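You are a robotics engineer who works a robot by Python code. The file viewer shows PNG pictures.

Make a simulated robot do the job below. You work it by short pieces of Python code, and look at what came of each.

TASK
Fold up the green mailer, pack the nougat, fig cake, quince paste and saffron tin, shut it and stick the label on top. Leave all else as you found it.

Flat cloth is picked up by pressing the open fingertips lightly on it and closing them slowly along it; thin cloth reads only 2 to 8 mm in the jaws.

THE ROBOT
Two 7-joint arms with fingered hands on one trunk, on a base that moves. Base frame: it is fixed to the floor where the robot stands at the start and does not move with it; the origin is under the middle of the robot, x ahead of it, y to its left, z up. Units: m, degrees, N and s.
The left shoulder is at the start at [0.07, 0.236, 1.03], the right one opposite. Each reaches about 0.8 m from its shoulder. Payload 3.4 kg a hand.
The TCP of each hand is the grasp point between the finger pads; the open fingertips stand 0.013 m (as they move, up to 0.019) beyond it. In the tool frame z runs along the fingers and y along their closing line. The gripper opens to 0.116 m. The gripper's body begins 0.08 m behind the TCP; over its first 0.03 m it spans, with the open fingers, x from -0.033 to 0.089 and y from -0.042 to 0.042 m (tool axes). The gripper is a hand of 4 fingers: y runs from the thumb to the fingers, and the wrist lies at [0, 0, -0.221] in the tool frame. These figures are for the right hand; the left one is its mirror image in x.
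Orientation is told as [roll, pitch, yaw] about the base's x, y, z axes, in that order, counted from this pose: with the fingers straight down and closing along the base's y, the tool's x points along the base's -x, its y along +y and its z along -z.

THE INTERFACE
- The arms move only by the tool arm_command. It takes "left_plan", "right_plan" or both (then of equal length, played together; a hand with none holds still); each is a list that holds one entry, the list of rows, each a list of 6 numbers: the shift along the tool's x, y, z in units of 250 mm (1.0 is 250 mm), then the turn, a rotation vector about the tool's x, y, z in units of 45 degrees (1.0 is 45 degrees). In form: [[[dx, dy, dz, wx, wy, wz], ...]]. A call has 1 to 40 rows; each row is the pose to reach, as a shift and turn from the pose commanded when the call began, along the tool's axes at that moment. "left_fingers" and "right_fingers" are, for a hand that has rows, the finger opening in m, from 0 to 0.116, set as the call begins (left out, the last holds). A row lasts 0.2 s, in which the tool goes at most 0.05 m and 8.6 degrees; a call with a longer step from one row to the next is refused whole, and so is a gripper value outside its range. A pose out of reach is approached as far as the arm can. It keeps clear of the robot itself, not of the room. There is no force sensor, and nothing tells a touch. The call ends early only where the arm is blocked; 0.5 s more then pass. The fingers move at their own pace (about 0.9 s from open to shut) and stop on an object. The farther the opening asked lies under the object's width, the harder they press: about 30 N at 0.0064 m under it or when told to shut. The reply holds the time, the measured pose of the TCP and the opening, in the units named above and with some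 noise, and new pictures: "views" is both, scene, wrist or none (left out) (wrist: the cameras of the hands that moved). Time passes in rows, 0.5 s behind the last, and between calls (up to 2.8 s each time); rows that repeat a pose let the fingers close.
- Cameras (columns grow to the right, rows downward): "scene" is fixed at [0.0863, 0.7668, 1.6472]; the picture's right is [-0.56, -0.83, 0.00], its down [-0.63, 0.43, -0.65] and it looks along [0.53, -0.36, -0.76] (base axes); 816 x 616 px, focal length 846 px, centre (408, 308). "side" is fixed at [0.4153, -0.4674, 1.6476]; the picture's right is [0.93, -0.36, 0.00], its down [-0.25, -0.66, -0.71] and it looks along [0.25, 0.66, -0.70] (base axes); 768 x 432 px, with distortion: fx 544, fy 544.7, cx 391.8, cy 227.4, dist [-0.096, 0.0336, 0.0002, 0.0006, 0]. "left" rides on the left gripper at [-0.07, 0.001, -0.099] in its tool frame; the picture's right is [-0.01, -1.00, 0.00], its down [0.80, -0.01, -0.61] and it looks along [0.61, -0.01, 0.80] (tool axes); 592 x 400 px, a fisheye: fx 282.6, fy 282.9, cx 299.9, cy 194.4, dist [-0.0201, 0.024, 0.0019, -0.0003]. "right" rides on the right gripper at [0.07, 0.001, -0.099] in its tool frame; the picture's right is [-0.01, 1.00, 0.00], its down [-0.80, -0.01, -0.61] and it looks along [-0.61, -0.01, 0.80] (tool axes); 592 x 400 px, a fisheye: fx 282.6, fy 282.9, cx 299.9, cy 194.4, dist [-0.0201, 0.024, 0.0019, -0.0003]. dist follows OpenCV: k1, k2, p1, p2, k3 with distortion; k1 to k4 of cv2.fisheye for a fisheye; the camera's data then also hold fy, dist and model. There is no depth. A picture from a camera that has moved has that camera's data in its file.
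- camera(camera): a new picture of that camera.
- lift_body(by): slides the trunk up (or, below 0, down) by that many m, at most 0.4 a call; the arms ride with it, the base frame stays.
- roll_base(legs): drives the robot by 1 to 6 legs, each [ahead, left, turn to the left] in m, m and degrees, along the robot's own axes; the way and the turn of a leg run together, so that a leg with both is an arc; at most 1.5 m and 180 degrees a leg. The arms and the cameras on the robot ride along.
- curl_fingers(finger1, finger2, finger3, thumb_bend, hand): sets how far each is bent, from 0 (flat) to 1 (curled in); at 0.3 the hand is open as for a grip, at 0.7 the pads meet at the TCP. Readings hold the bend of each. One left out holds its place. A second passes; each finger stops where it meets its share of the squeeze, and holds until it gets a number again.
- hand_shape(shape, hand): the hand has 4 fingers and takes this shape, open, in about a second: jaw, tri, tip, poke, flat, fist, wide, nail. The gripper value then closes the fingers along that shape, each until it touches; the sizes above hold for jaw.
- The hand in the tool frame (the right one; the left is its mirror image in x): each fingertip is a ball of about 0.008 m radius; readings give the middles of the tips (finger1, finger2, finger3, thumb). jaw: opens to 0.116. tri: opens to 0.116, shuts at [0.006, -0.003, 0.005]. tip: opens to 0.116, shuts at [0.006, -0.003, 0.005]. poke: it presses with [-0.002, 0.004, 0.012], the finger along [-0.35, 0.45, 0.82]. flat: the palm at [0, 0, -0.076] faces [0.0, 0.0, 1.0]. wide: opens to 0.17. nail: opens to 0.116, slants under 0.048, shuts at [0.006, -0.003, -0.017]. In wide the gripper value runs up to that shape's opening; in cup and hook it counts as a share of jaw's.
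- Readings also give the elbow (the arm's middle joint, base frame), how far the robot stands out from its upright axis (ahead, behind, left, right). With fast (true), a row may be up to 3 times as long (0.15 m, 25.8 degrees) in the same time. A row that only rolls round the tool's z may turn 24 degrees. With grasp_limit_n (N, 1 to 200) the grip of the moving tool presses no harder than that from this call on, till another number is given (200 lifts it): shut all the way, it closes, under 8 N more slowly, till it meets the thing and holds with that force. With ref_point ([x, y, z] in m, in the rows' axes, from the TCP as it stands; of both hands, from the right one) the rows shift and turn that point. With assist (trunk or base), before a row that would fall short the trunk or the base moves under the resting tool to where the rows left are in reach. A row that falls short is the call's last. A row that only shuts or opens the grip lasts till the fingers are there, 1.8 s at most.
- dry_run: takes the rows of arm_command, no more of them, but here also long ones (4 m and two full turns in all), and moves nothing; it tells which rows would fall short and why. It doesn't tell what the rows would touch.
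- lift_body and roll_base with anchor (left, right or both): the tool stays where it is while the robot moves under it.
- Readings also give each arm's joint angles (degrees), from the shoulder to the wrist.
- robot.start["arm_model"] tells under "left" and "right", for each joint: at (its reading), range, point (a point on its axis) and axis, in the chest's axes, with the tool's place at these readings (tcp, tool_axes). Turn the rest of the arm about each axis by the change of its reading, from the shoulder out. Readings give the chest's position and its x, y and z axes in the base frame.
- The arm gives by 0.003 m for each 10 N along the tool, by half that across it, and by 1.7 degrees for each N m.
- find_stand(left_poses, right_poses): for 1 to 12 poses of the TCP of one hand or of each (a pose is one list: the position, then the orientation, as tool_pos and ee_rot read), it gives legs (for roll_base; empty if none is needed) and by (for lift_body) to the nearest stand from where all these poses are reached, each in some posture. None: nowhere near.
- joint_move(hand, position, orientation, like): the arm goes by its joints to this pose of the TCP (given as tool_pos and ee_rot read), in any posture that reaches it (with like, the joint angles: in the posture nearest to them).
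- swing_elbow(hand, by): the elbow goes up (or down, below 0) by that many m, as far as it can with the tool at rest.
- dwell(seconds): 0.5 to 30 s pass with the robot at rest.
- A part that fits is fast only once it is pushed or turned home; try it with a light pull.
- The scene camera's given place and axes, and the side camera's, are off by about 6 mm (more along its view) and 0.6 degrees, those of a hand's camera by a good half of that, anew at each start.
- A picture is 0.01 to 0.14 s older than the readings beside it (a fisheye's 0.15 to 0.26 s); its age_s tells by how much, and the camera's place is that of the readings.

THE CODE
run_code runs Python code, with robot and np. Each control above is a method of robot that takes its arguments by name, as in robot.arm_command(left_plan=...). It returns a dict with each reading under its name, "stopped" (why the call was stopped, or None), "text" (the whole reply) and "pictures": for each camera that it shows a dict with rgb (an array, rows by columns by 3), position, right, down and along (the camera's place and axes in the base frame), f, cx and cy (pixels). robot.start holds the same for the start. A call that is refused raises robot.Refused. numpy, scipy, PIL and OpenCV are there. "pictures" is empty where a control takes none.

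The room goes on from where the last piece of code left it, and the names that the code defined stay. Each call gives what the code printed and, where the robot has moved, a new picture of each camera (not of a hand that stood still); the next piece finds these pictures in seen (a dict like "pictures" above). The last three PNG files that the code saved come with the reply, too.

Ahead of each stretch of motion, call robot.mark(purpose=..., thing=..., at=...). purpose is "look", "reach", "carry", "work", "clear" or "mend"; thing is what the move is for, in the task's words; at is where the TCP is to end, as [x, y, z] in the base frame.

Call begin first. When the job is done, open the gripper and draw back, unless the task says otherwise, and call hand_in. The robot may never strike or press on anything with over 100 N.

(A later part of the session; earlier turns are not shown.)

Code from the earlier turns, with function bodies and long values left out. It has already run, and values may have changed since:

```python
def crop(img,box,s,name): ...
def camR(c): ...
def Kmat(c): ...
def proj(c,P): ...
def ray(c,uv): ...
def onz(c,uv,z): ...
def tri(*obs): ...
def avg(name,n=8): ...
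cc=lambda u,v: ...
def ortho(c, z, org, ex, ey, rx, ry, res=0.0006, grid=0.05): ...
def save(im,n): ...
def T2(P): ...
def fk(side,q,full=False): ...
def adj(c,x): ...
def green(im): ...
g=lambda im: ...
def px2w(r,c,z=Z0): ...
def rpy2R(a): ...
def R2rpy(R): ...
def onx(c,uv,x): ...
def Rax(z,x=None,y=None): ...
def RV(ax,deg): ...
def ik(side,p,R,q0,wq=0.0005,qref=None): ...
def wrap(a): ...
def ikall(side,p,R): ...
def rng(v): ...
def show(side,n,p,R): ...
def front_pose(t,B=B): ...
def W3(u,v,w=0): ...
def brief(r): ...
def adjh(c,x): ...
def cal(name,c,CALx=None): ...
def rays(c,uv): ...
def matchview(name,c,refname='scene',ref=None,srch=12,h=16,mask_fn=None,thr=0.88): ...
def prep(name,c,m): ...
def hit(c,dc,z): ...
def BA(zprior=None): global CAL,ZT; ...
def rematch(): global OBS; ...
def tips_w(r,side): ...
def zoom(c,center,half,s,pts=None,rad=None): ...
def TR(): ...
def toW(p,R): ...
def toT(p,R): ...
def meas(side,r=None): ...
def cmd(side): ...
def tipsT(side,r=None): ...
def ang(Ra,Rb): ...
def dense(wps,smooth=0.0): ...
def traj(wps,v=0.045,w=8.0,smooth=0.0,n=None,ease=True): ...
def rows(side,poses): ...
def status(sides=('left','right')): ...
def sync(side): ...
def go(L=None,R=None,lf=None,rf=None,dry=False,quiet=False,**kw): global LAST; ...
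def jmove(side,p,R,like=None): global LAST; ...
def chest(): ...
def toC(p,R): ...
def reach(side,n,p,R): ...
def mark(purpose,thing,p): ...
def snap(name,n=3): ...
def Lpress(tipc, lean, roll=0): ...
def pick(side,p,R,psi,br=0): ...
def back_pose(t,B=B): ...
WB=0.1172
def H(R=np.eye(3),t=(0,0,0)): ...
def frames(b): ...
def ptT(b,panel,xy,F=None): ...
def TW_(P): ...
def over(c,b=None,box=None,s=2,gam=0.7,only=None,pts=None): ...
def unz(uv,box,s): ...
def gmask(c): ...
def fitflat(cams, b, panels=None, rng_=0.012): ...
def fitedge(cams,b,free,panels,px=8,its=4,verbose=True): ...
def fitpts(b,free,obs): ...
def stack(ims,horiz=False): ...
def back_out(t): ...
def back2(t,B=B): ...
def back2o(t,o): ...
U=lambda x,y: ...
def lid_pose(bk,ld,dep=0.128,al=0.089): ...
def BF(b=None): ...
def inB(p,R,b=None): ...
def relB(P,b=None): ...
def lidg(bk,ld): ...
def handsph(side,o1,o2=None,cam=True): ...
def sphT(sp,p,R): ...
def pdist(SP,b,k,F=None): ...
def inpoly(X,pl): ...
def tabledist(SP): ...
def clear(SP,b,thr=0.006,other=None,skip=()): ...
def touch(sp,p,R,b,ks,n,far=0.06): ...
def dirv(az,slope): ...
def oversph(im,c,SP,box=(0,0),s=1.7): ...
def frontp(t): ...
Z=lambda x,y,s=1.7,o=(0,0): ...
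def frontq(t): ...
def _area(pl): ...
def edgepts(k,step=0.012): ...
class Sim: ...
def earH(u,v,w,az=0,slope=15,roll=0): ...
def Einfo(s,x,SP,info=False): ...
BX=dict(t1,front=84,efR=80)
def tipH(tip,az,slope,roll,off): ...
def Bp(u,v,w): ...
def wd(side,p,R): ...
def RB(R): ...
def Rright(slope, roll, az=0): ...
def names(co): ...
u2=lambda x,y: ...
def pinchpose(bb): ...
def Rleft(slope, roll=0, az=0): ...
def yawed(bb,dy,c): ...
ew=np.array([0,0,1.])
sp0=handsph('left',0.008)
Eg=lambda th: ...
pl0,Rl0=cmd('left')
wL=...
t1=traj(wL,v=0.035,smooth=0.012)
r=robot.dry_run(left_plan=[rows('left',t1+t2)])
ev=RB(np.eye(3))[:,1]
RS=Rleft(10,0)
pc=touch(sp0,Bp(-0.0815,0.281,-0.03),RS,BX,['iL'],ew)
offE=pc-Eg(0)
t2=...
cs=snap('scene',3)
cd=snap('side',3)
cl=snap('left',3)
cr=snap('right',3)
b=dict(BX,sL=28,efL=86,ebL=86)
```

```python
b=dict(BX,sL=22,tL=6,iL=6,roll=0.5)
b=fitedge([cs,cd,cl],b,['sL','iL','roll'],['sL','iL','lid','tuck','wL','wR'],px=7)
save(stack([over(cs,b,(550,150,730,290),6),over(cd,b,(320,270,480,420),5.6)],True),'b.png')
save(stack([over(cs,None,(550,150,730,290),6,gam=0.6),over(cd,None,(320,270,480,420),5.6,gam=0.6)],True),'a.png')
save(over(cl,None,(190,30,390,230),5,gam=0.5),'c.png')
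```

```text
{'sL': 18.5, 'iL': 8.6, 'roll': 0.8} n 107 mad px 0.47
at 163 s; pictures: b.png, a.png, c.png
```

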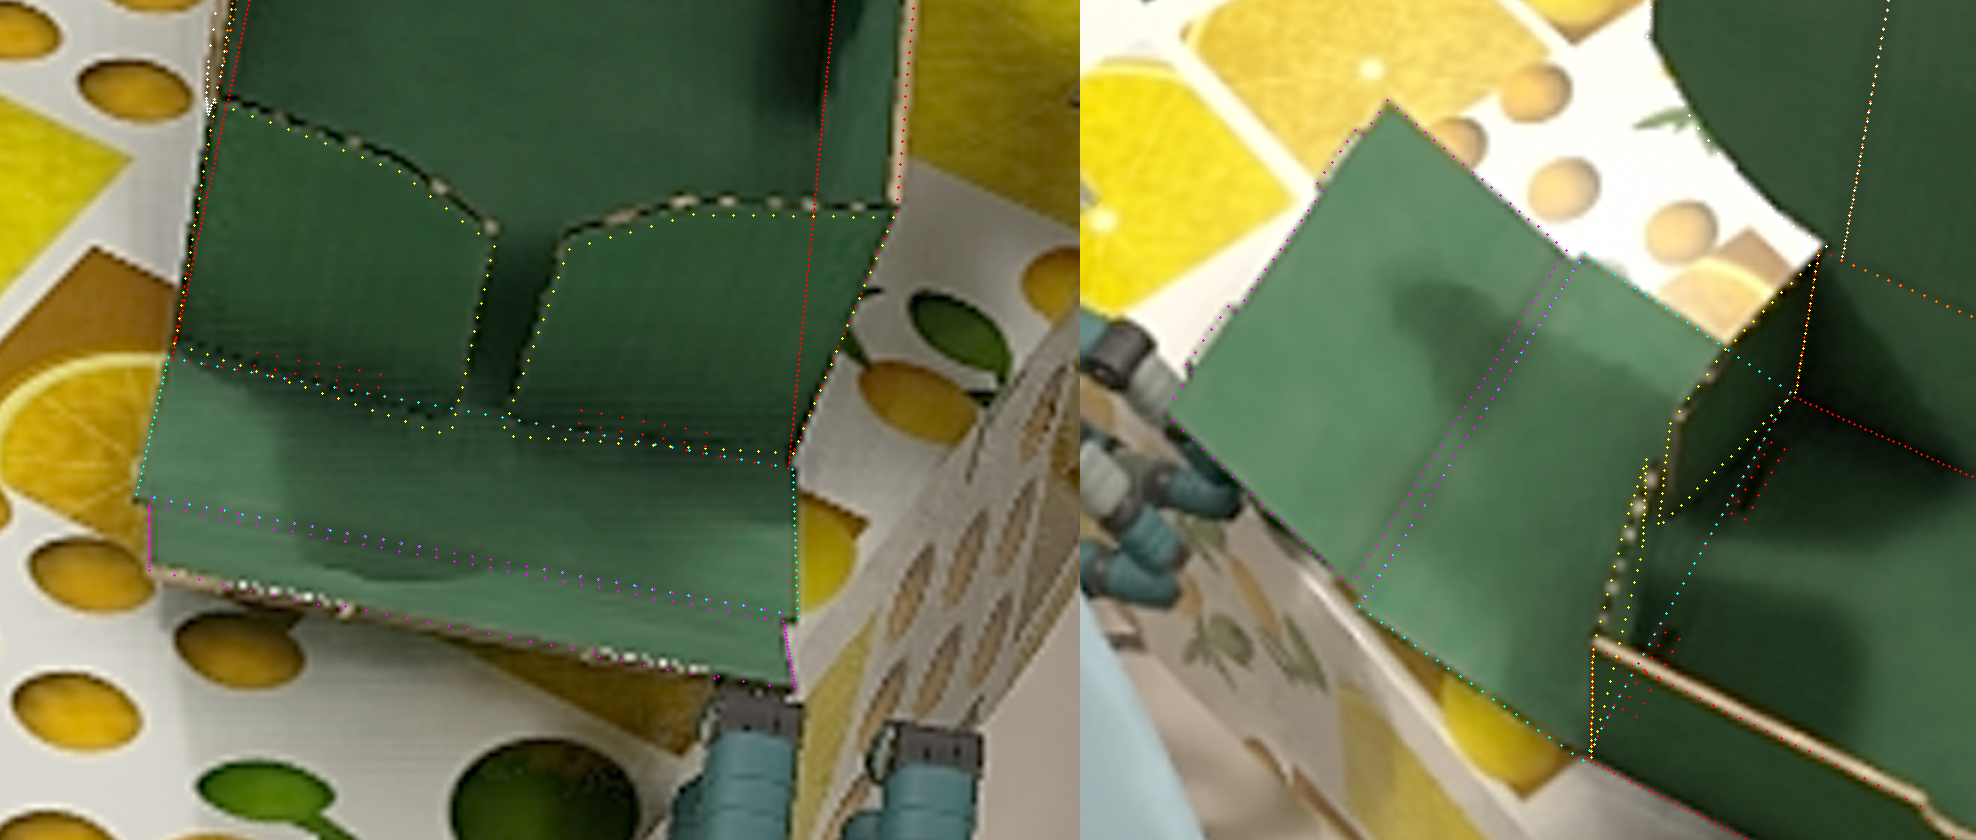

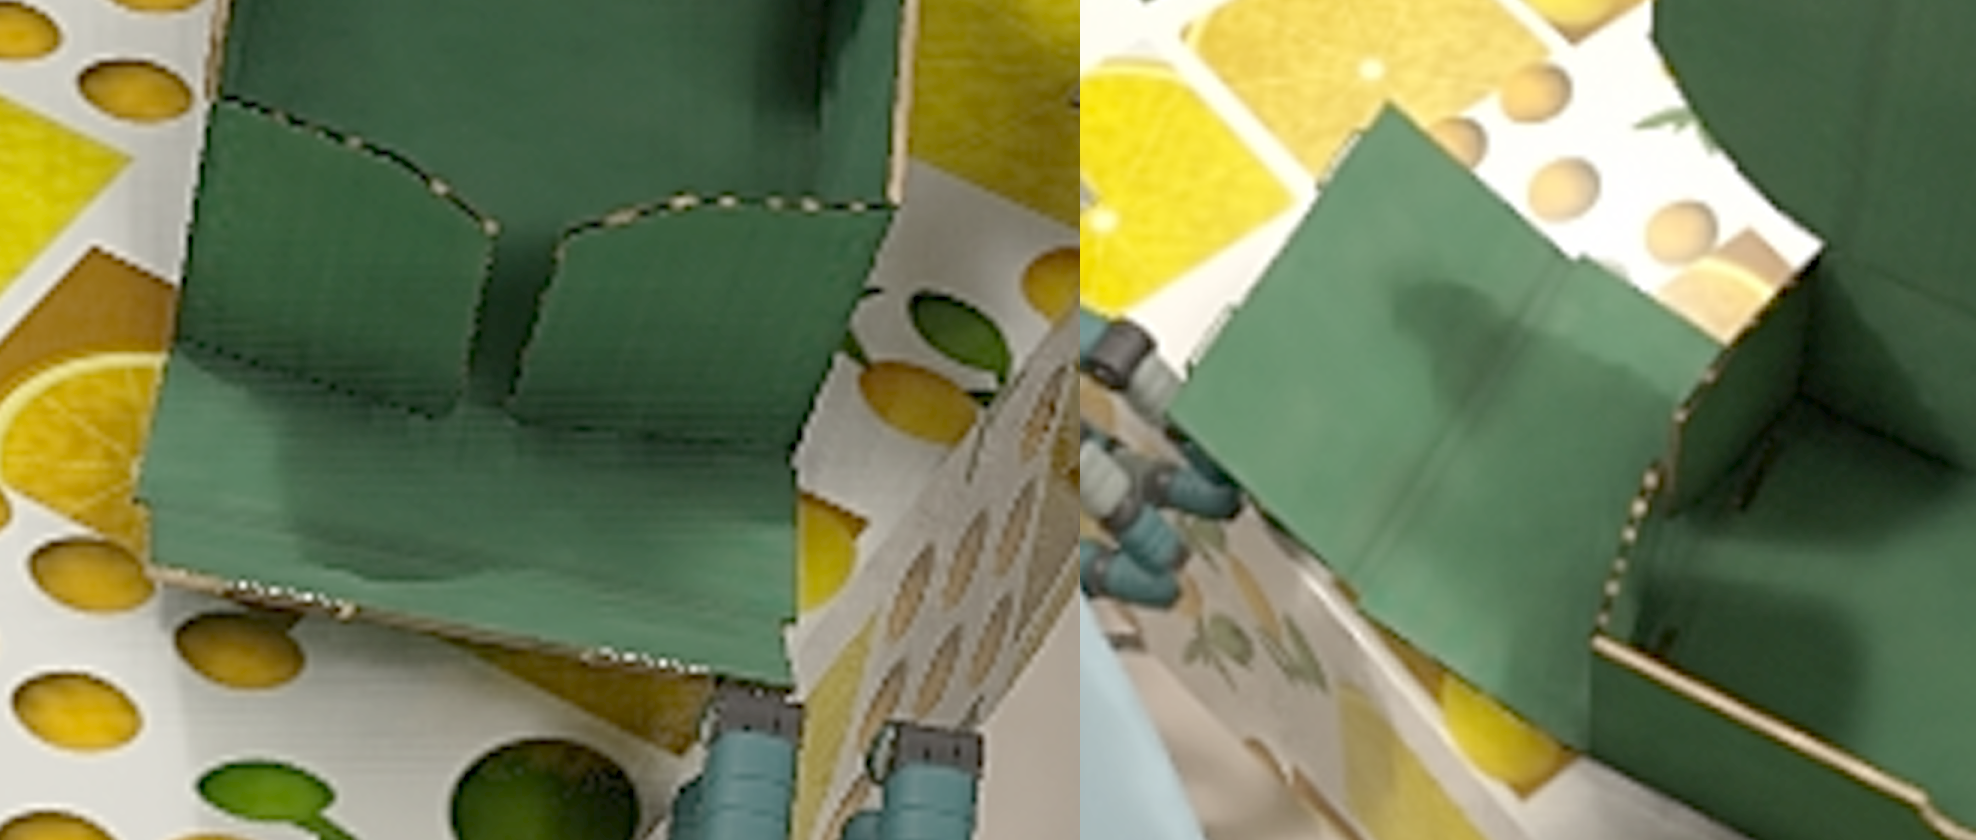

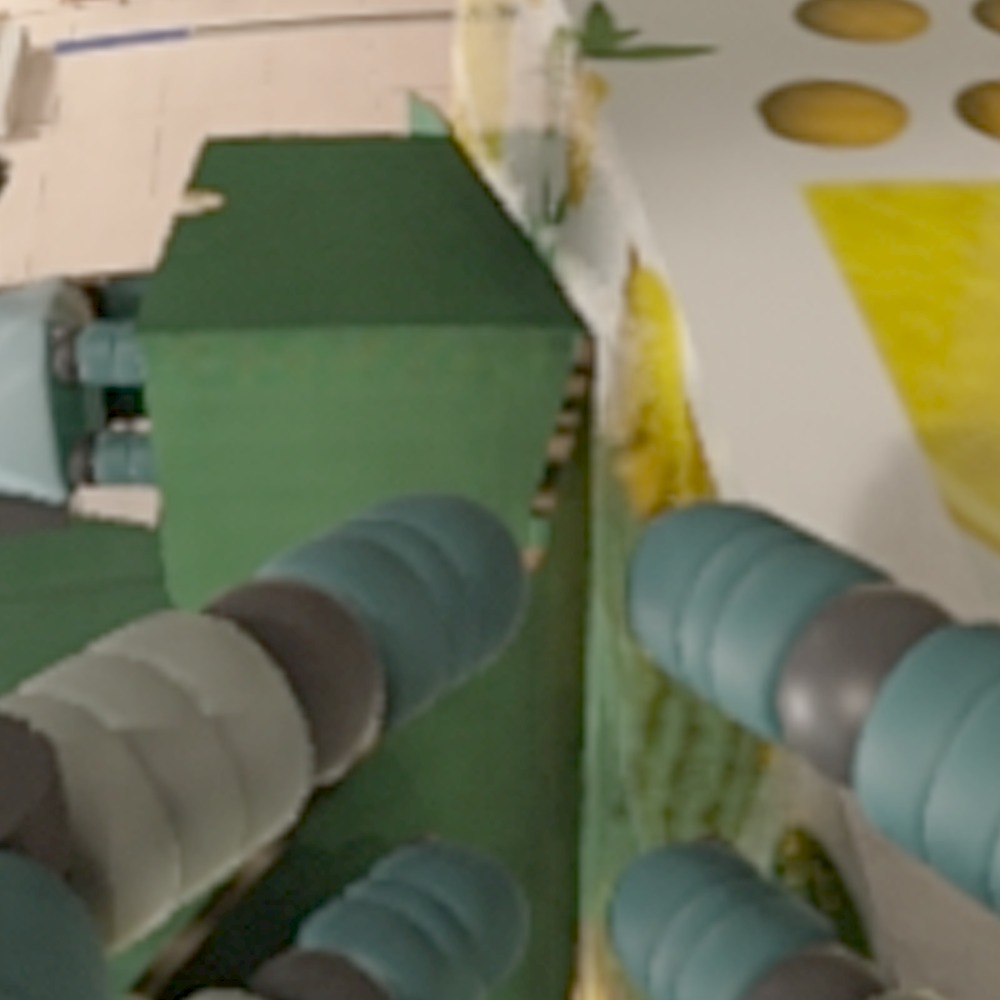

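```python
t2=[(Eg(a)+offE-0.001*ev,RS) for a in(31,35,39,43,47,51,55,58)]
mark('work','green mailer (left side wall)',t2[-1][0])
go(L=t2)
cs=snap('scene',3); cd=snap('side',3); cl=snap('left',3); cr=snap('right',3)
b=dict(BX,sL=48,tL=8,iL=9,roll=0.3,efL=85,ebL=85)
b=fitedge([cs,cd,cl],b,['sL','iL','roll'],['sL','iL','lid','tuck','wL','wR'],px=12)
save(over(cl,b,None,2),'c.png')
save(stack([over(cs,b,(550,120,730,290),5),over(cd,b,(320,250,490,420),5)],True),'b.png'); save(over(cr,b,None,2,gam=0.5),'a.png')
```

```text
L at [-0.218  -0.0025  0.1056] err mm [-0.7  0.3  0.5] deg [-0.3  0.2  0.3] w 0.01 q [-52, 31, 10, 134, 112, -52, -93]
R at [-0.029  -0.2547  0.0531] err mm [ 1.4 -0.5  4.1] deg [-0.1 -0.1 -0. ] w 0.0004 q [57, 33, -67, 96, 63, -95, -57]
{'sL': 86.0, 'iL': -47.3, 'roll': -6.1} n 29 mad px 0.32
at 165 s; pictures: scene, left, side, c.png, b.png, a.png
```

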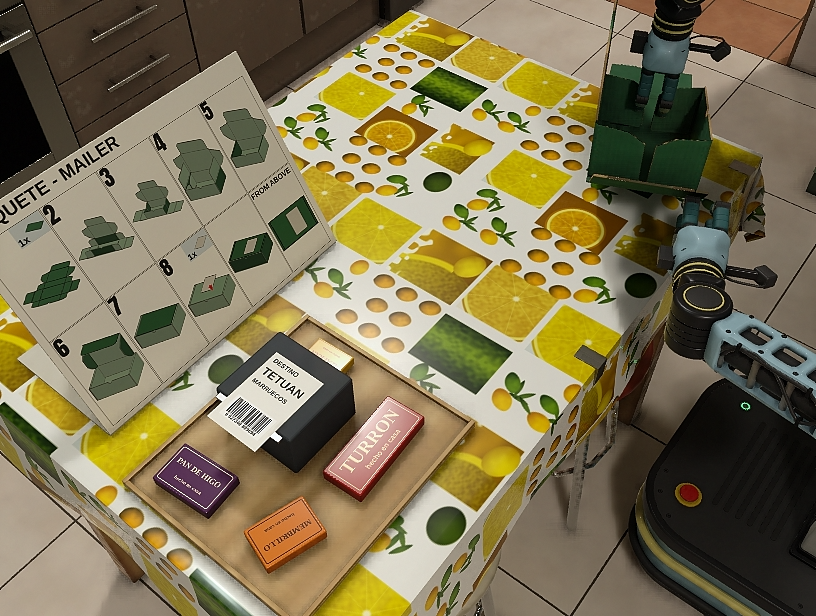

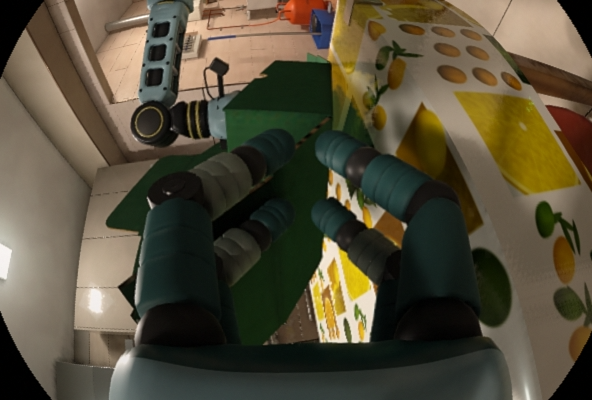

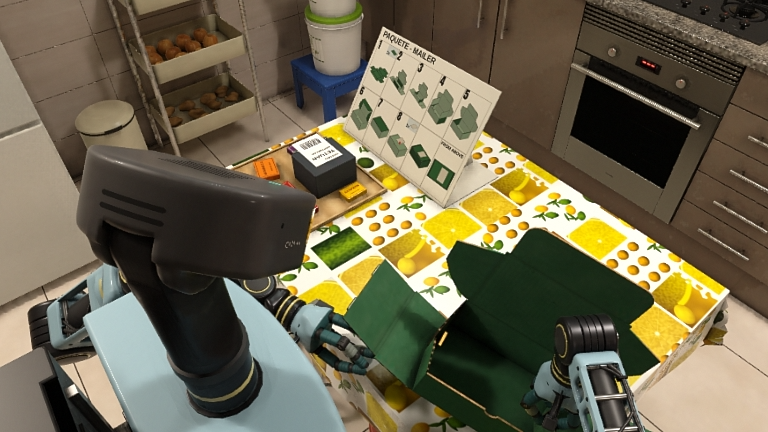

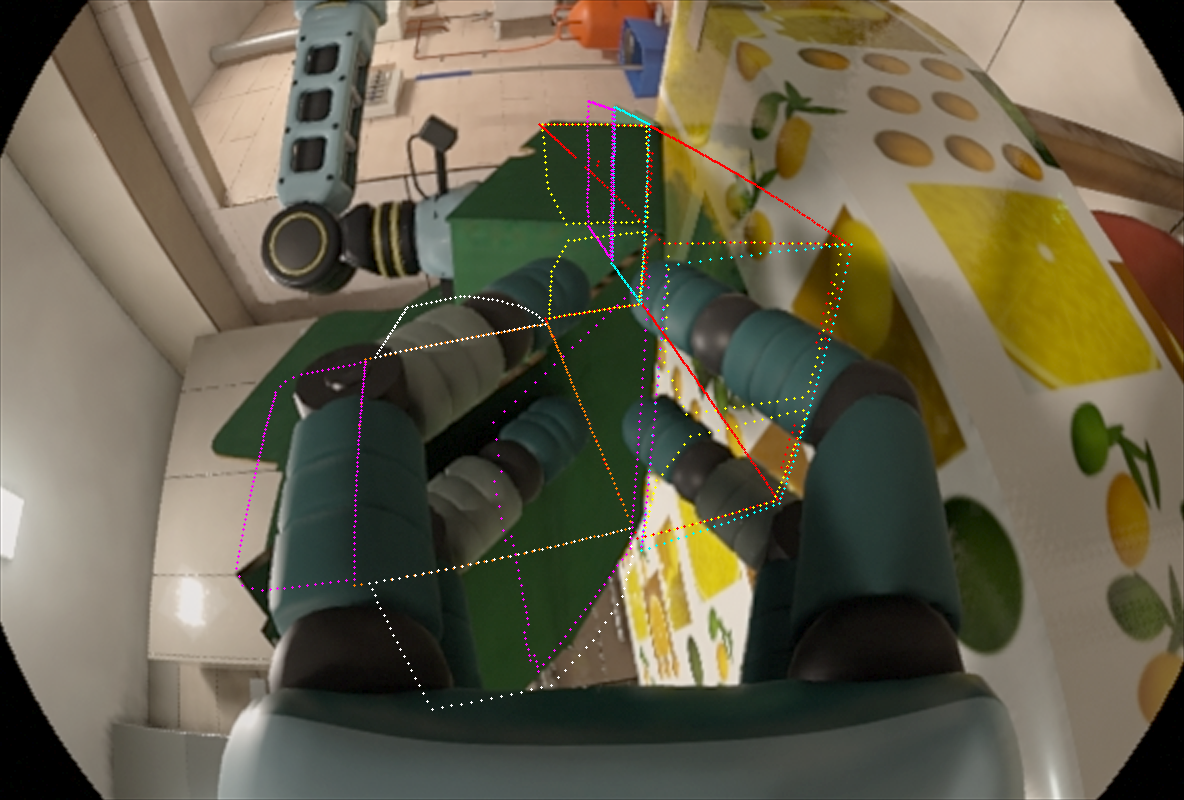

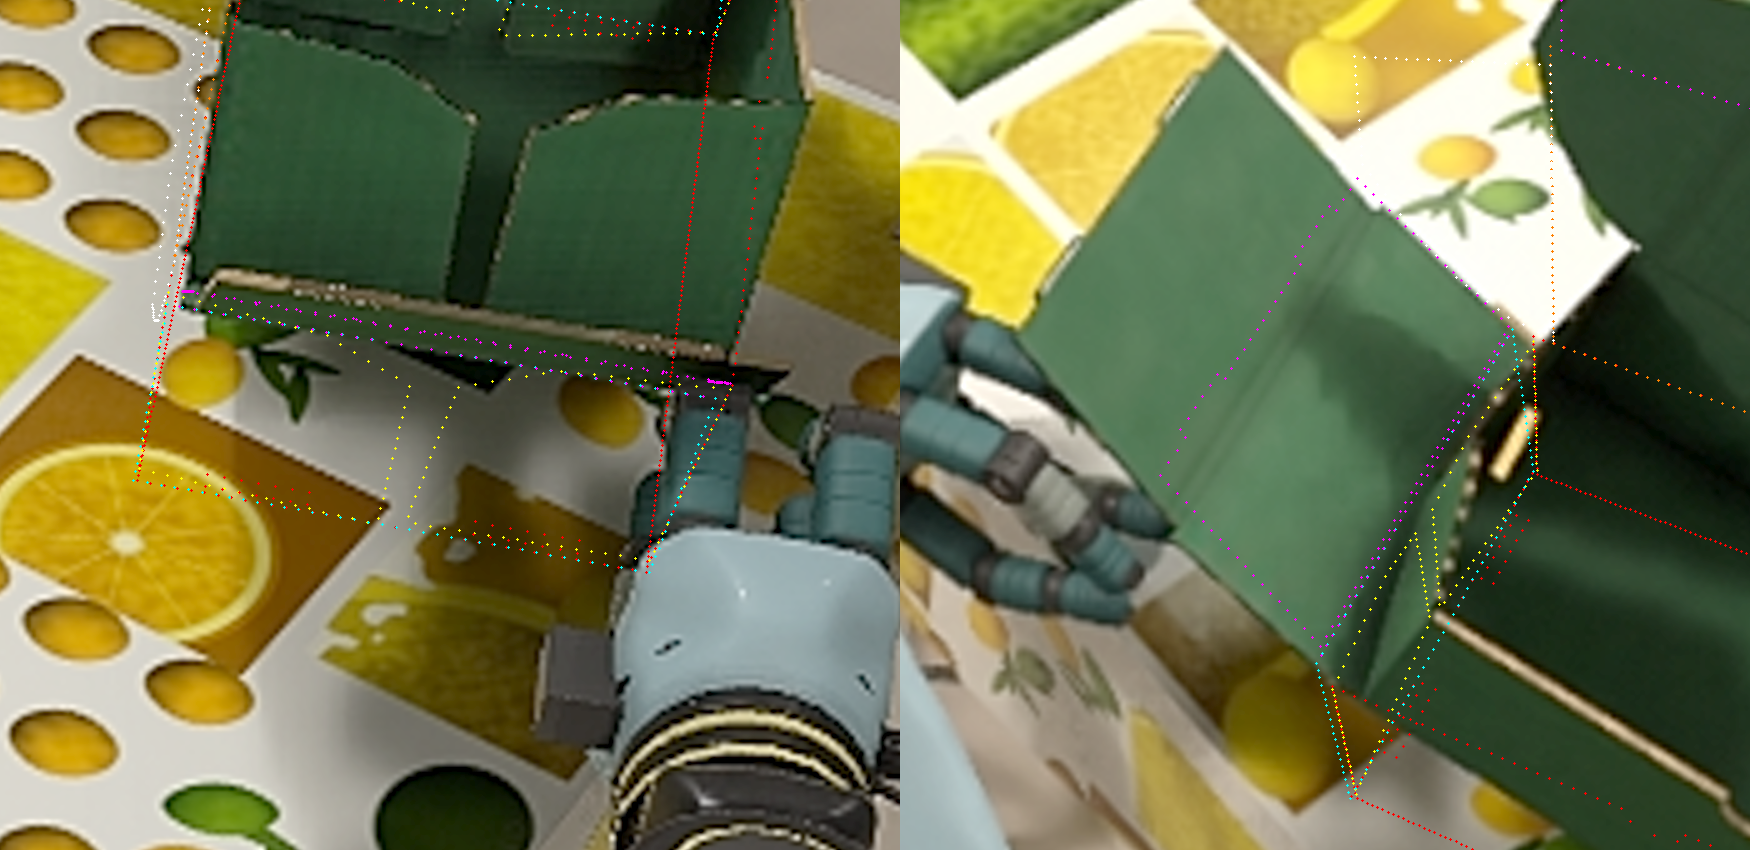

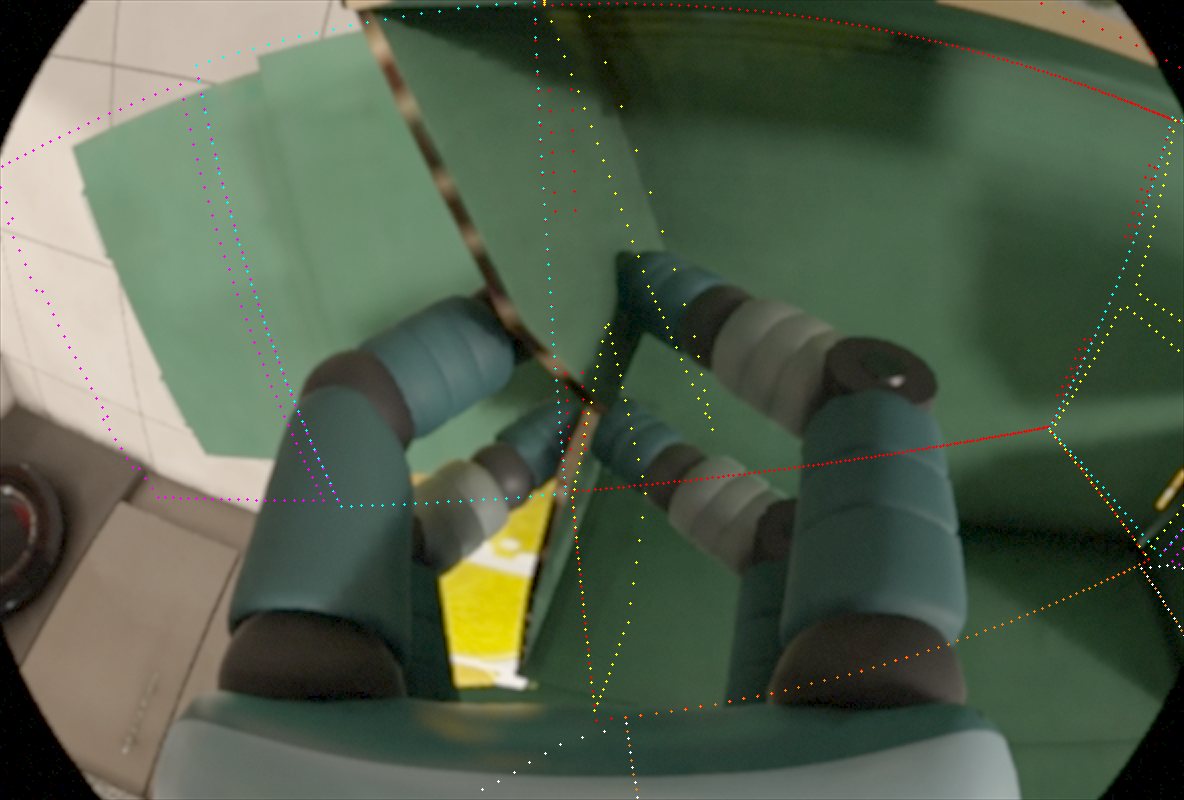

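```python
def tilted(bb,roll,dv=0):
    c=ptT(dict(bb,roll=0,w=0.001),'base',(0,-WB+dv))[0]; b2=dict(bb,roll=roll,sR=roll); c2=ptT(b2,'base',(0,-WB))[0]
    return dict(b2,u=b2['u']+c[0]-c2[0],v=b2['v']+c[1]-c2[1],w=b2['w']+c[2]-c2[2])
zs=lambda x,y:np.array(unz((x,y),(550,120),5)); zd=lambda x,y:np.array(unz((x-900,y),(320,250),5))
obs=[(cd,'iL',(0.0705,0.0815),zd(1226,46)),(cd,'iL',(-0.0705,0.0815),zd(1018,338)),(cd,'sL',(0.0775,0.085),zd(1383,207)),(cd,'sL',(-0.0775,0.085),zd(1170,535)),(cd,'back',(0.084,0.115),zd(1638,246)),(cd,'front',(-0.083,0.115),zd(1438,613)),(cd,'base',(-0.0765,0.117),zd(1358,700)),
(cs,'front',(-0.083,0.115),zs(810,102)),(cs,'ebL',(0.065,0.073),zs(476,121)),(cs,'efL',(-0.065,0.073),zs(532,129)),(cs,'iL',(0.0705,0.0815),zs(218,274)),(cs,'iL',(-0.0705,0.0815),zs(728,353)),(cs,'back',(0.084,0.115),zs(233,22)),
(cr,'sR',(-0.0775,-0.085),u2(257,57)),(cr,'iR',(-0.0705,-0.0815),u2(74,147)),(cr,'iR',(0.0705,-0.0815),u2(207,453))]
b=fitpts(tilted(dict(BX,sL=25,tL=8,iL=8,efL=80,ebL=80),13),['u','v','w','yaw','roll','pitch','sL','iL','sR','front','back','efL','ebL'],obs)
save(over(cl,b,None,2),'c.png')
save(stack([over(cs,b,(550,50,730,240),4.5),over(cd,b,(320,210,680,432),3)],True),'b.png'); save(over(cr,b,None,2,gam=0.5),'a.png')
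print((np.array([relB(t) for t in tipsT('right')])*1000).round(1)); print(relB(ptT(b,'base',(0,-WB))[0]))
```

```text
{'u': -0.0685, 'v': -0.1534, 'w': 0.0334, 'yaw': 23.4, 'roll': 16.4, 'pitch': 0.5, 'sL': 19.7, 'iL': 4.5, 'sR': 16.2, 'front': 87.1, 'back': 88.4, 'efL': 78.9, 'ebL': 82.4} res [ 0.1 -0.5  0.2 -0.4 -0.7  0.1  0.7  0.4 -1.3  0.7 -0.6  0.7  0.3 -0.3 -0.1 -0.3  0.3  0.1 -0.4  0.2 -0.7 -0.5 12.1  1.1 -1.  -1.5  0.3  0.4 -0.7  0.   0.1
 -0.7]
[[ -22.4  -93.2   49.8]
 [  15.3 -100.8   52.2]
 [  15.8 -115.4   51.3]
 [ -23.6 -109.7   50.4]]
[ 0.0007 -0.1094  0.0003]
at 165 s; pictures: c.png, b.png, a.png
```

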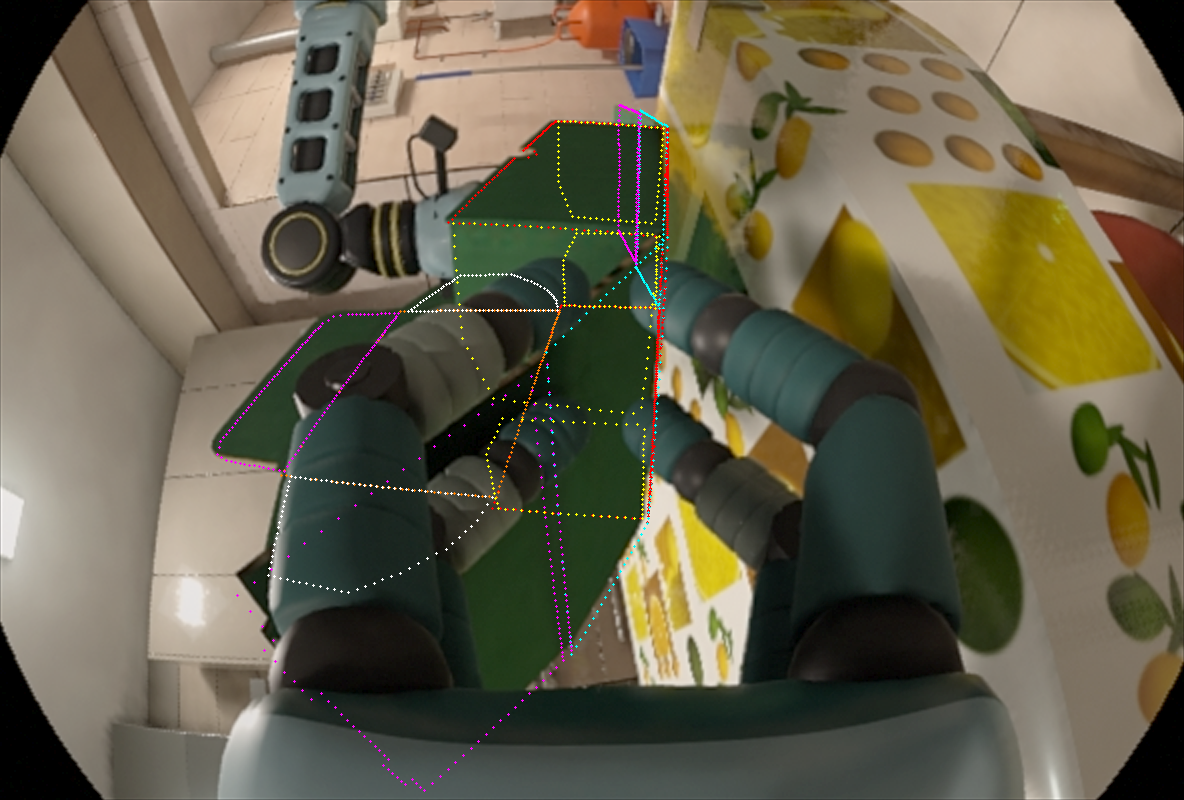

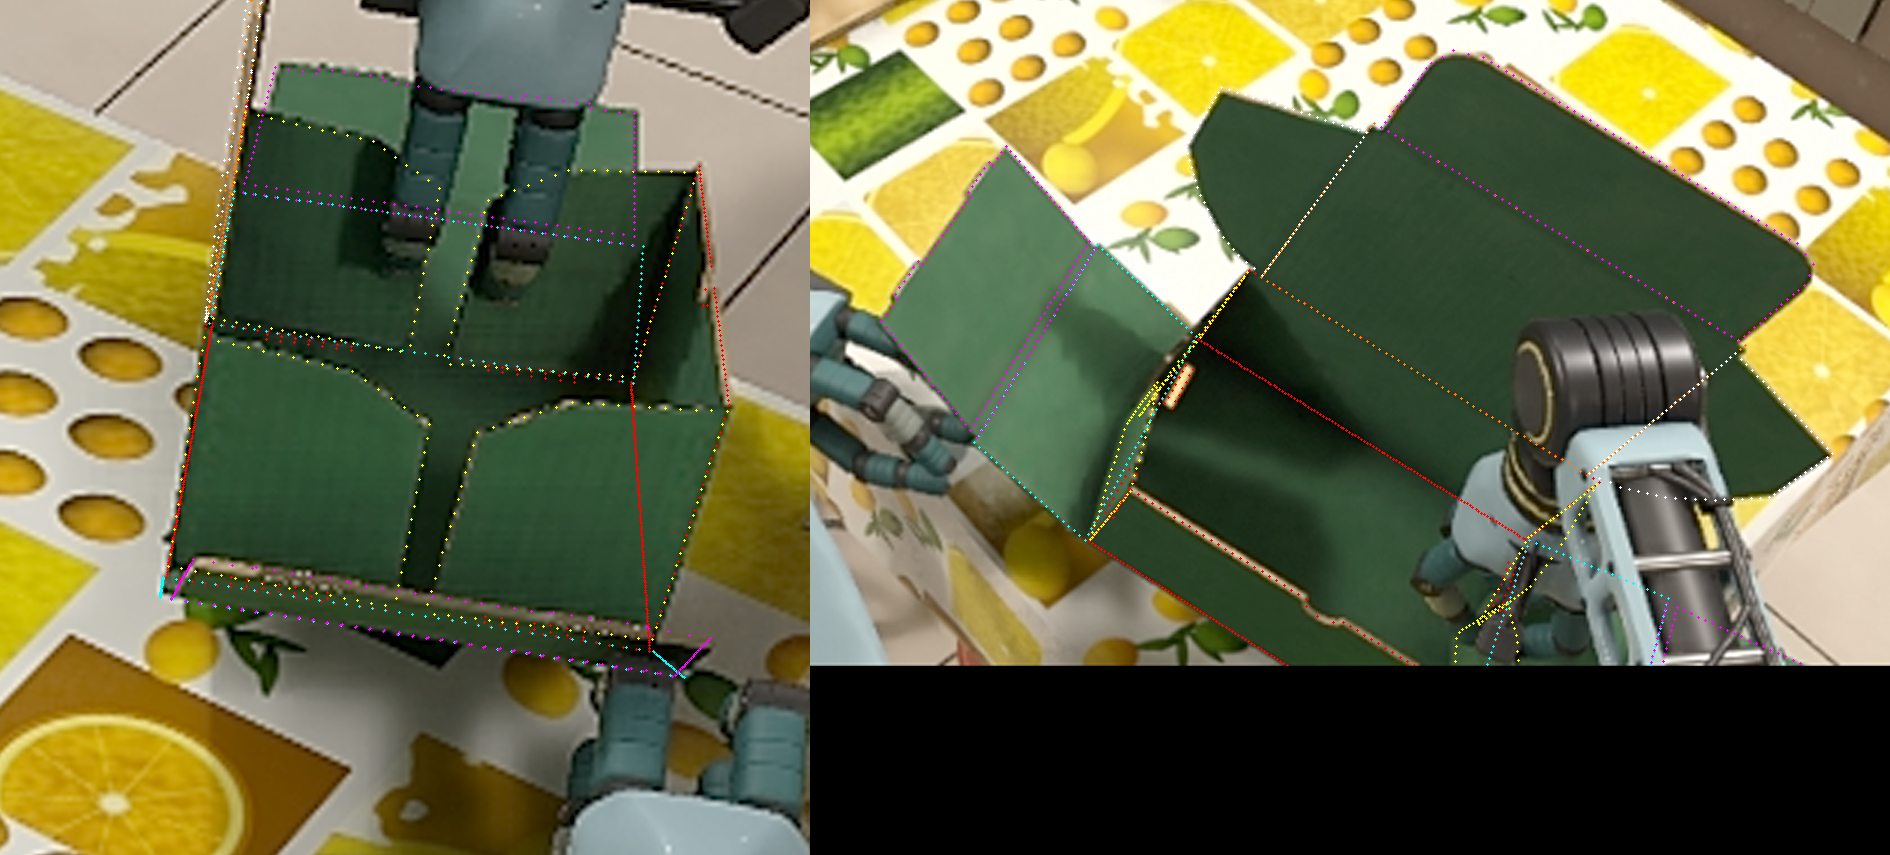

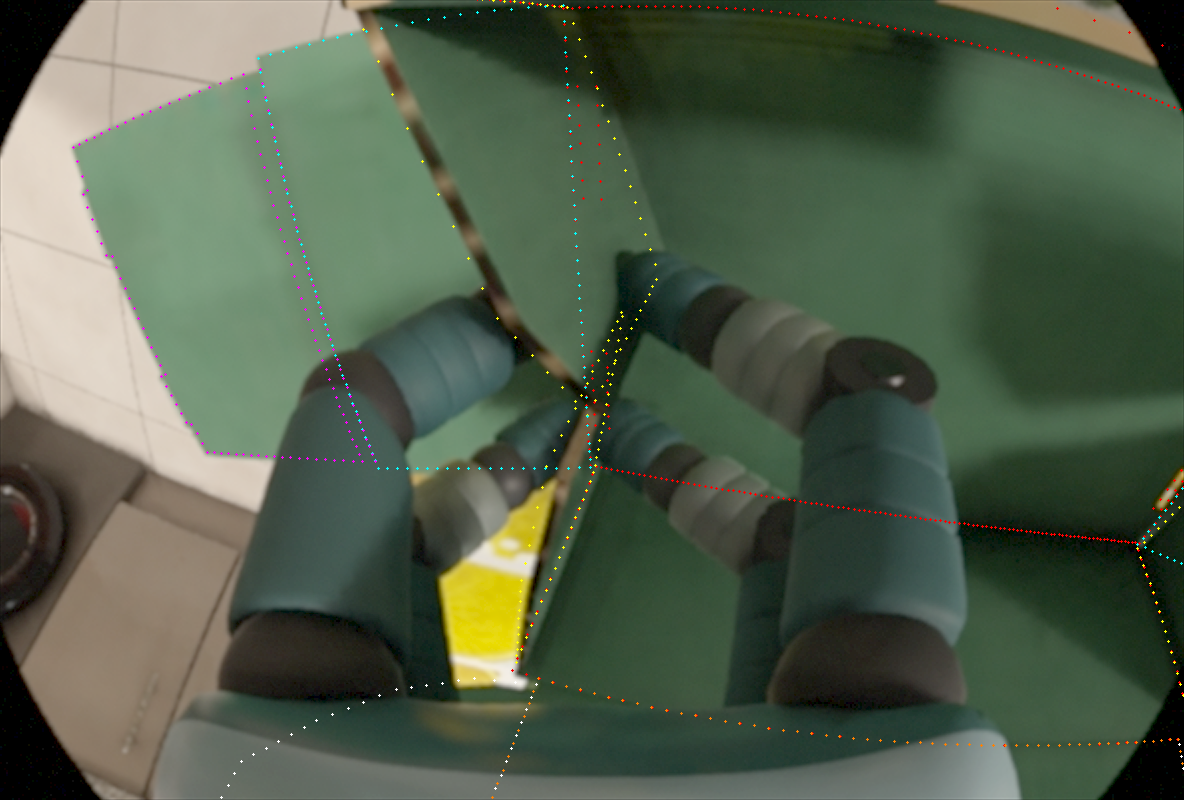

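```python
save(stack([over(cd,None,(400,290,490,400),8,gam=0.55),over(cd,b,(400,290,490,400),8,gam=0.55,only=['efL','ebL','sL'])],True),'a.png')
save(stack([over(cs,None,(575,110,725,210),6,gam=0.55),over(cs,b,(575,110,725,210),6,gam=0.55,only=['efL','ebL','sL'])]),'b.png')
save(over(cl,None,(200,40,400,200),6,gam=0.45),'c.png')
```

```text
at 165 s; pictures: a.png, b.png, c.png
```

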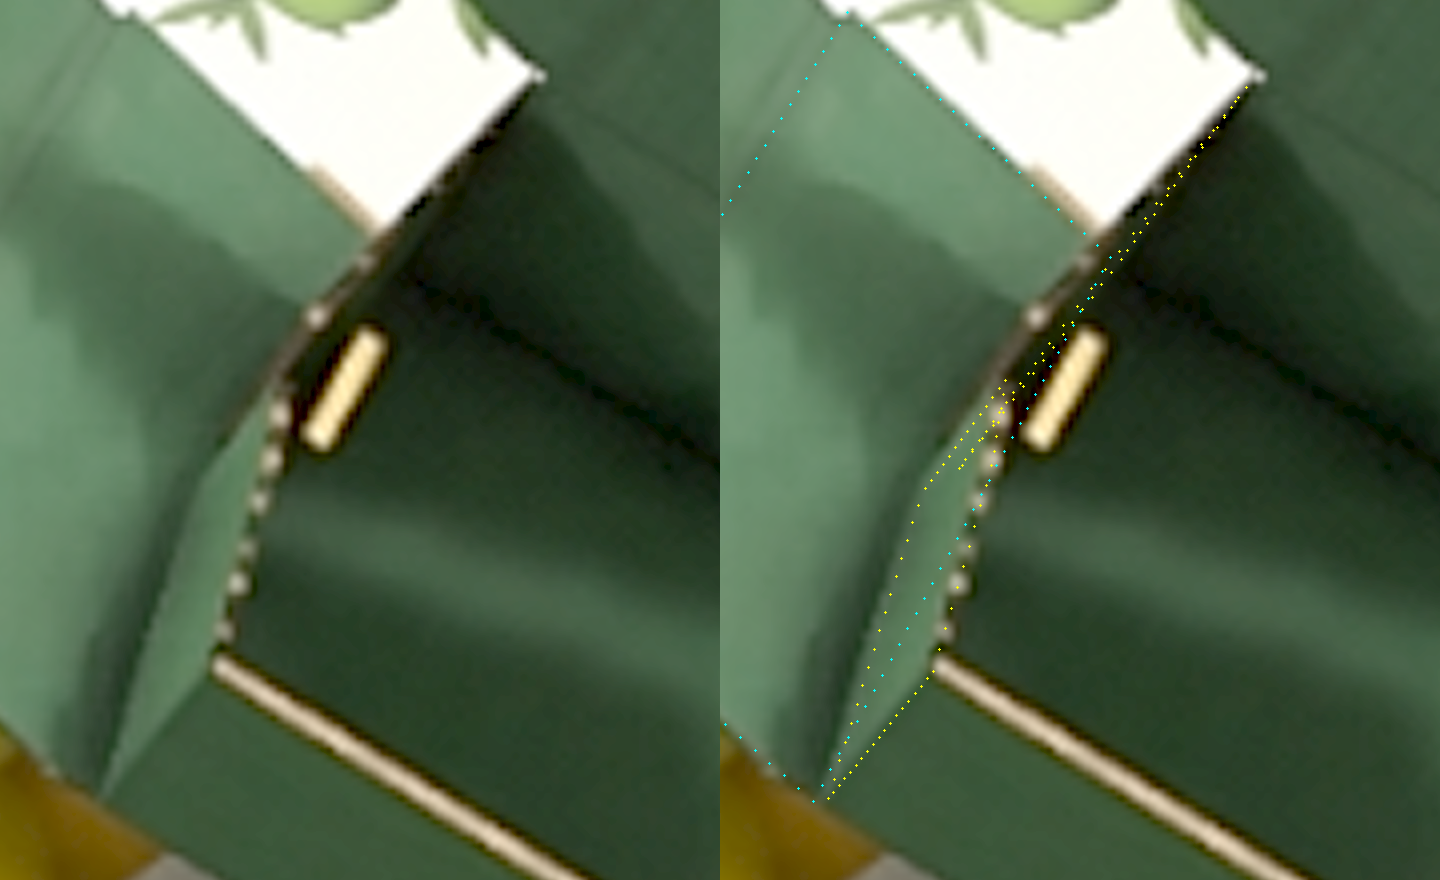

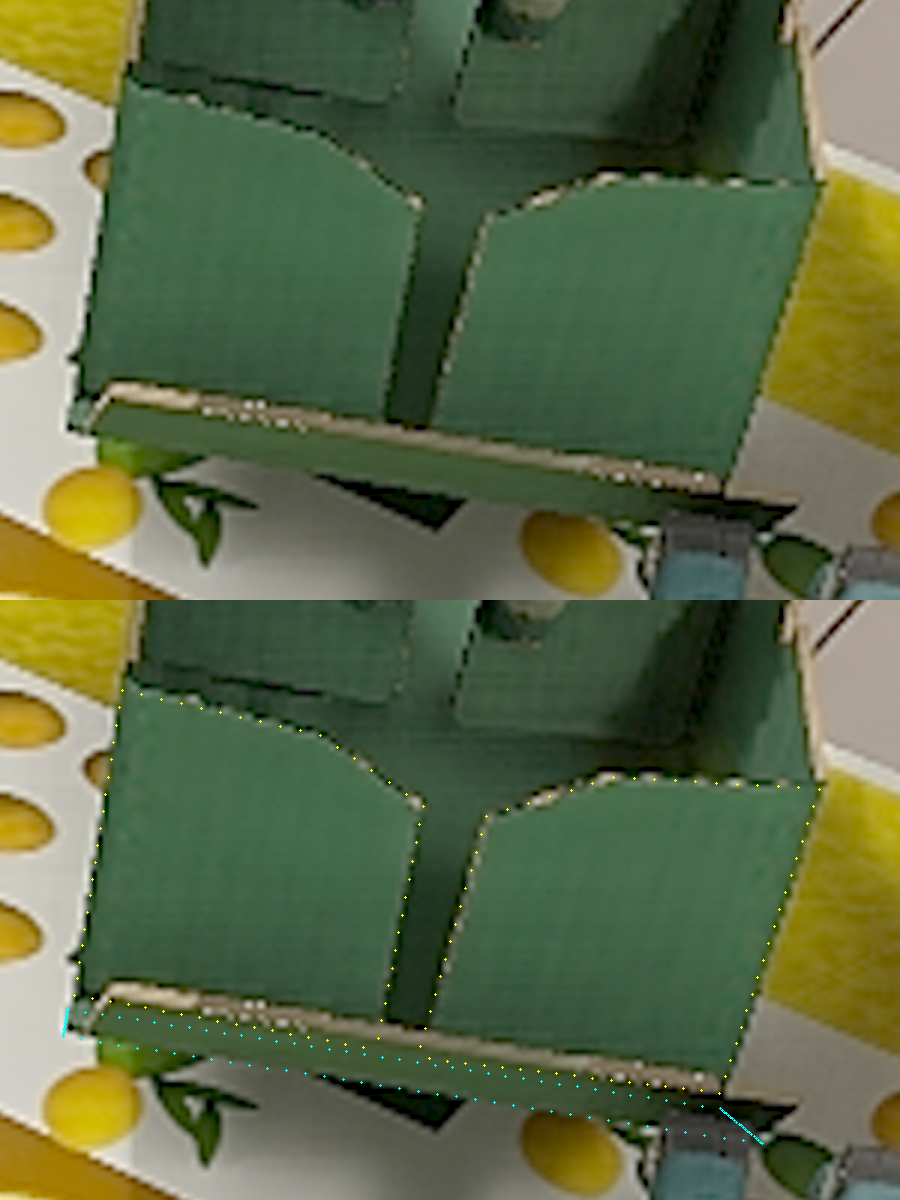

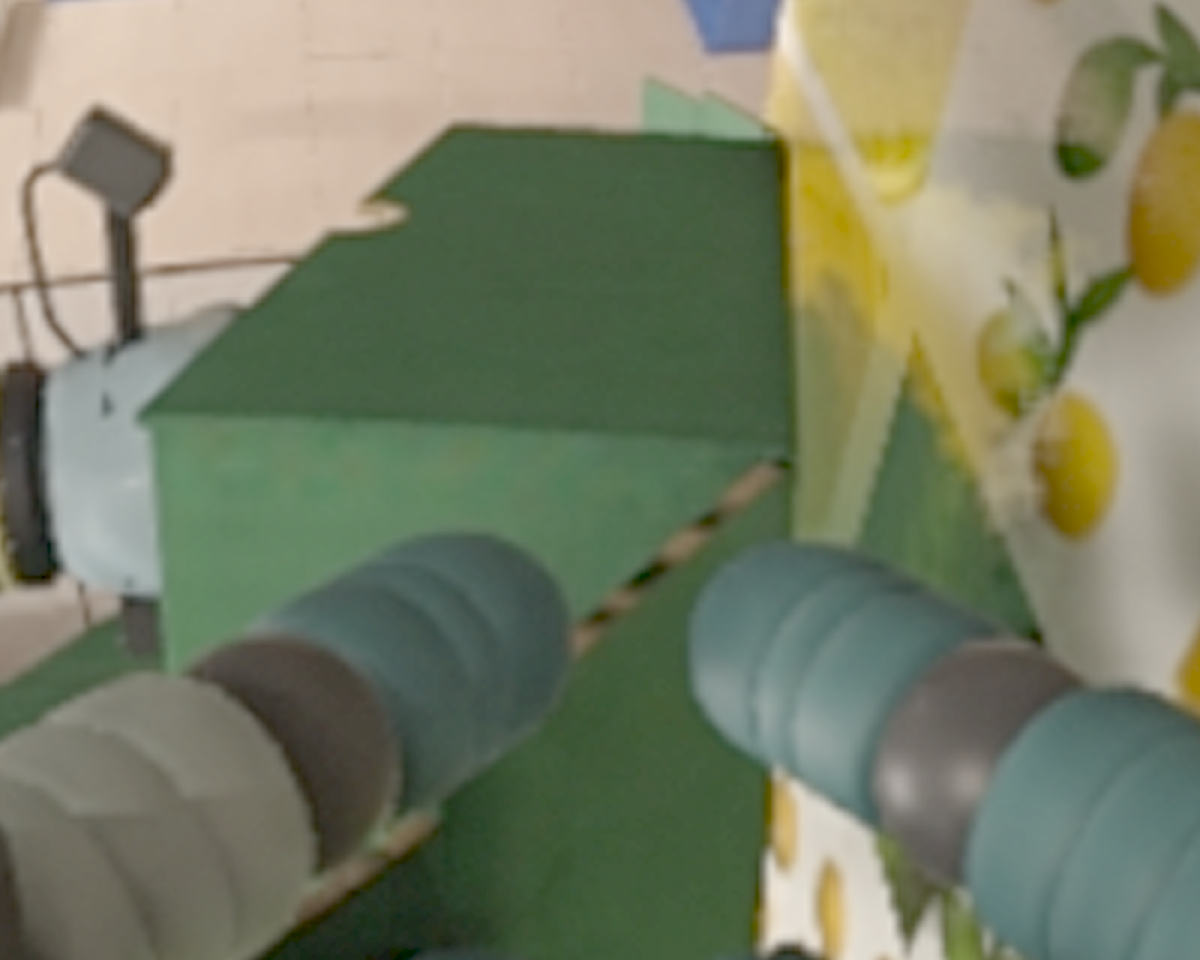

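```python
wL=[cmd('left'),(Eg(43)+offE+0.003*ev,RS),(Eg(28)+offE+0.006*ev,RS),(Eg(14)+offE+0.012*ev,RS),(Bp(-0.0815,0.312,0.0),RS),(Bp(-0.0815,0.316,0.022),RS)]
t2=traj(wL,v=0.016,smooth=0.006); print(len(t2))
mark('mend','green mailer (left side wall)',t2[-1][0])
go(L=t2)
cs=snap('scene',3); cd=snap('side',3); cl=snap('left',3); cr=snap('right',3)
b=dict(BX,sL=9,tL=1,iL=1,sR=4)
b=fitedge([cs,cd,cr],b,['u','v','yaw','back','lid','sL','iL','sR'],['sL','iL','sR','iR','lid','tuck','wL','wR'],px=10)
save(over(cl,b,None,2),'c.png')
save(stack([over(cs,b,(480,50,816,380),2.6),over(cd,b,(300,180,660,432),2.6)],True),'b.png'); save(over(cr,b,None,2,gam=0.5),'a.png')
```

```text
13
L at [-0.2617  0.1062  0.0219] err mm [ 0.1  0.8 -0.1] deg [-0.2  0.2  0.2] w 0.009 q [-54, 29, 20, 109, 125, -72, -115]
R at [-0.0291 -0.2528  0.0512] err mm [1.3 1.4 2.2] deg [-0.1 -0.  -0. ] w 0.0 q [57, 33, -67, 96, 63, -95, -57]
{'u': -0.0722, 'v': -0.1475, 'yaw': 23.2, 'back': 87.2, 'lid': -0.6, 'sL': 5.2, 'iL': 3.0, 'sR': 2.7} n 159 mad px 0.37
at 168 s; pictures: scene, left, side, c.png, b.png, a.png
```

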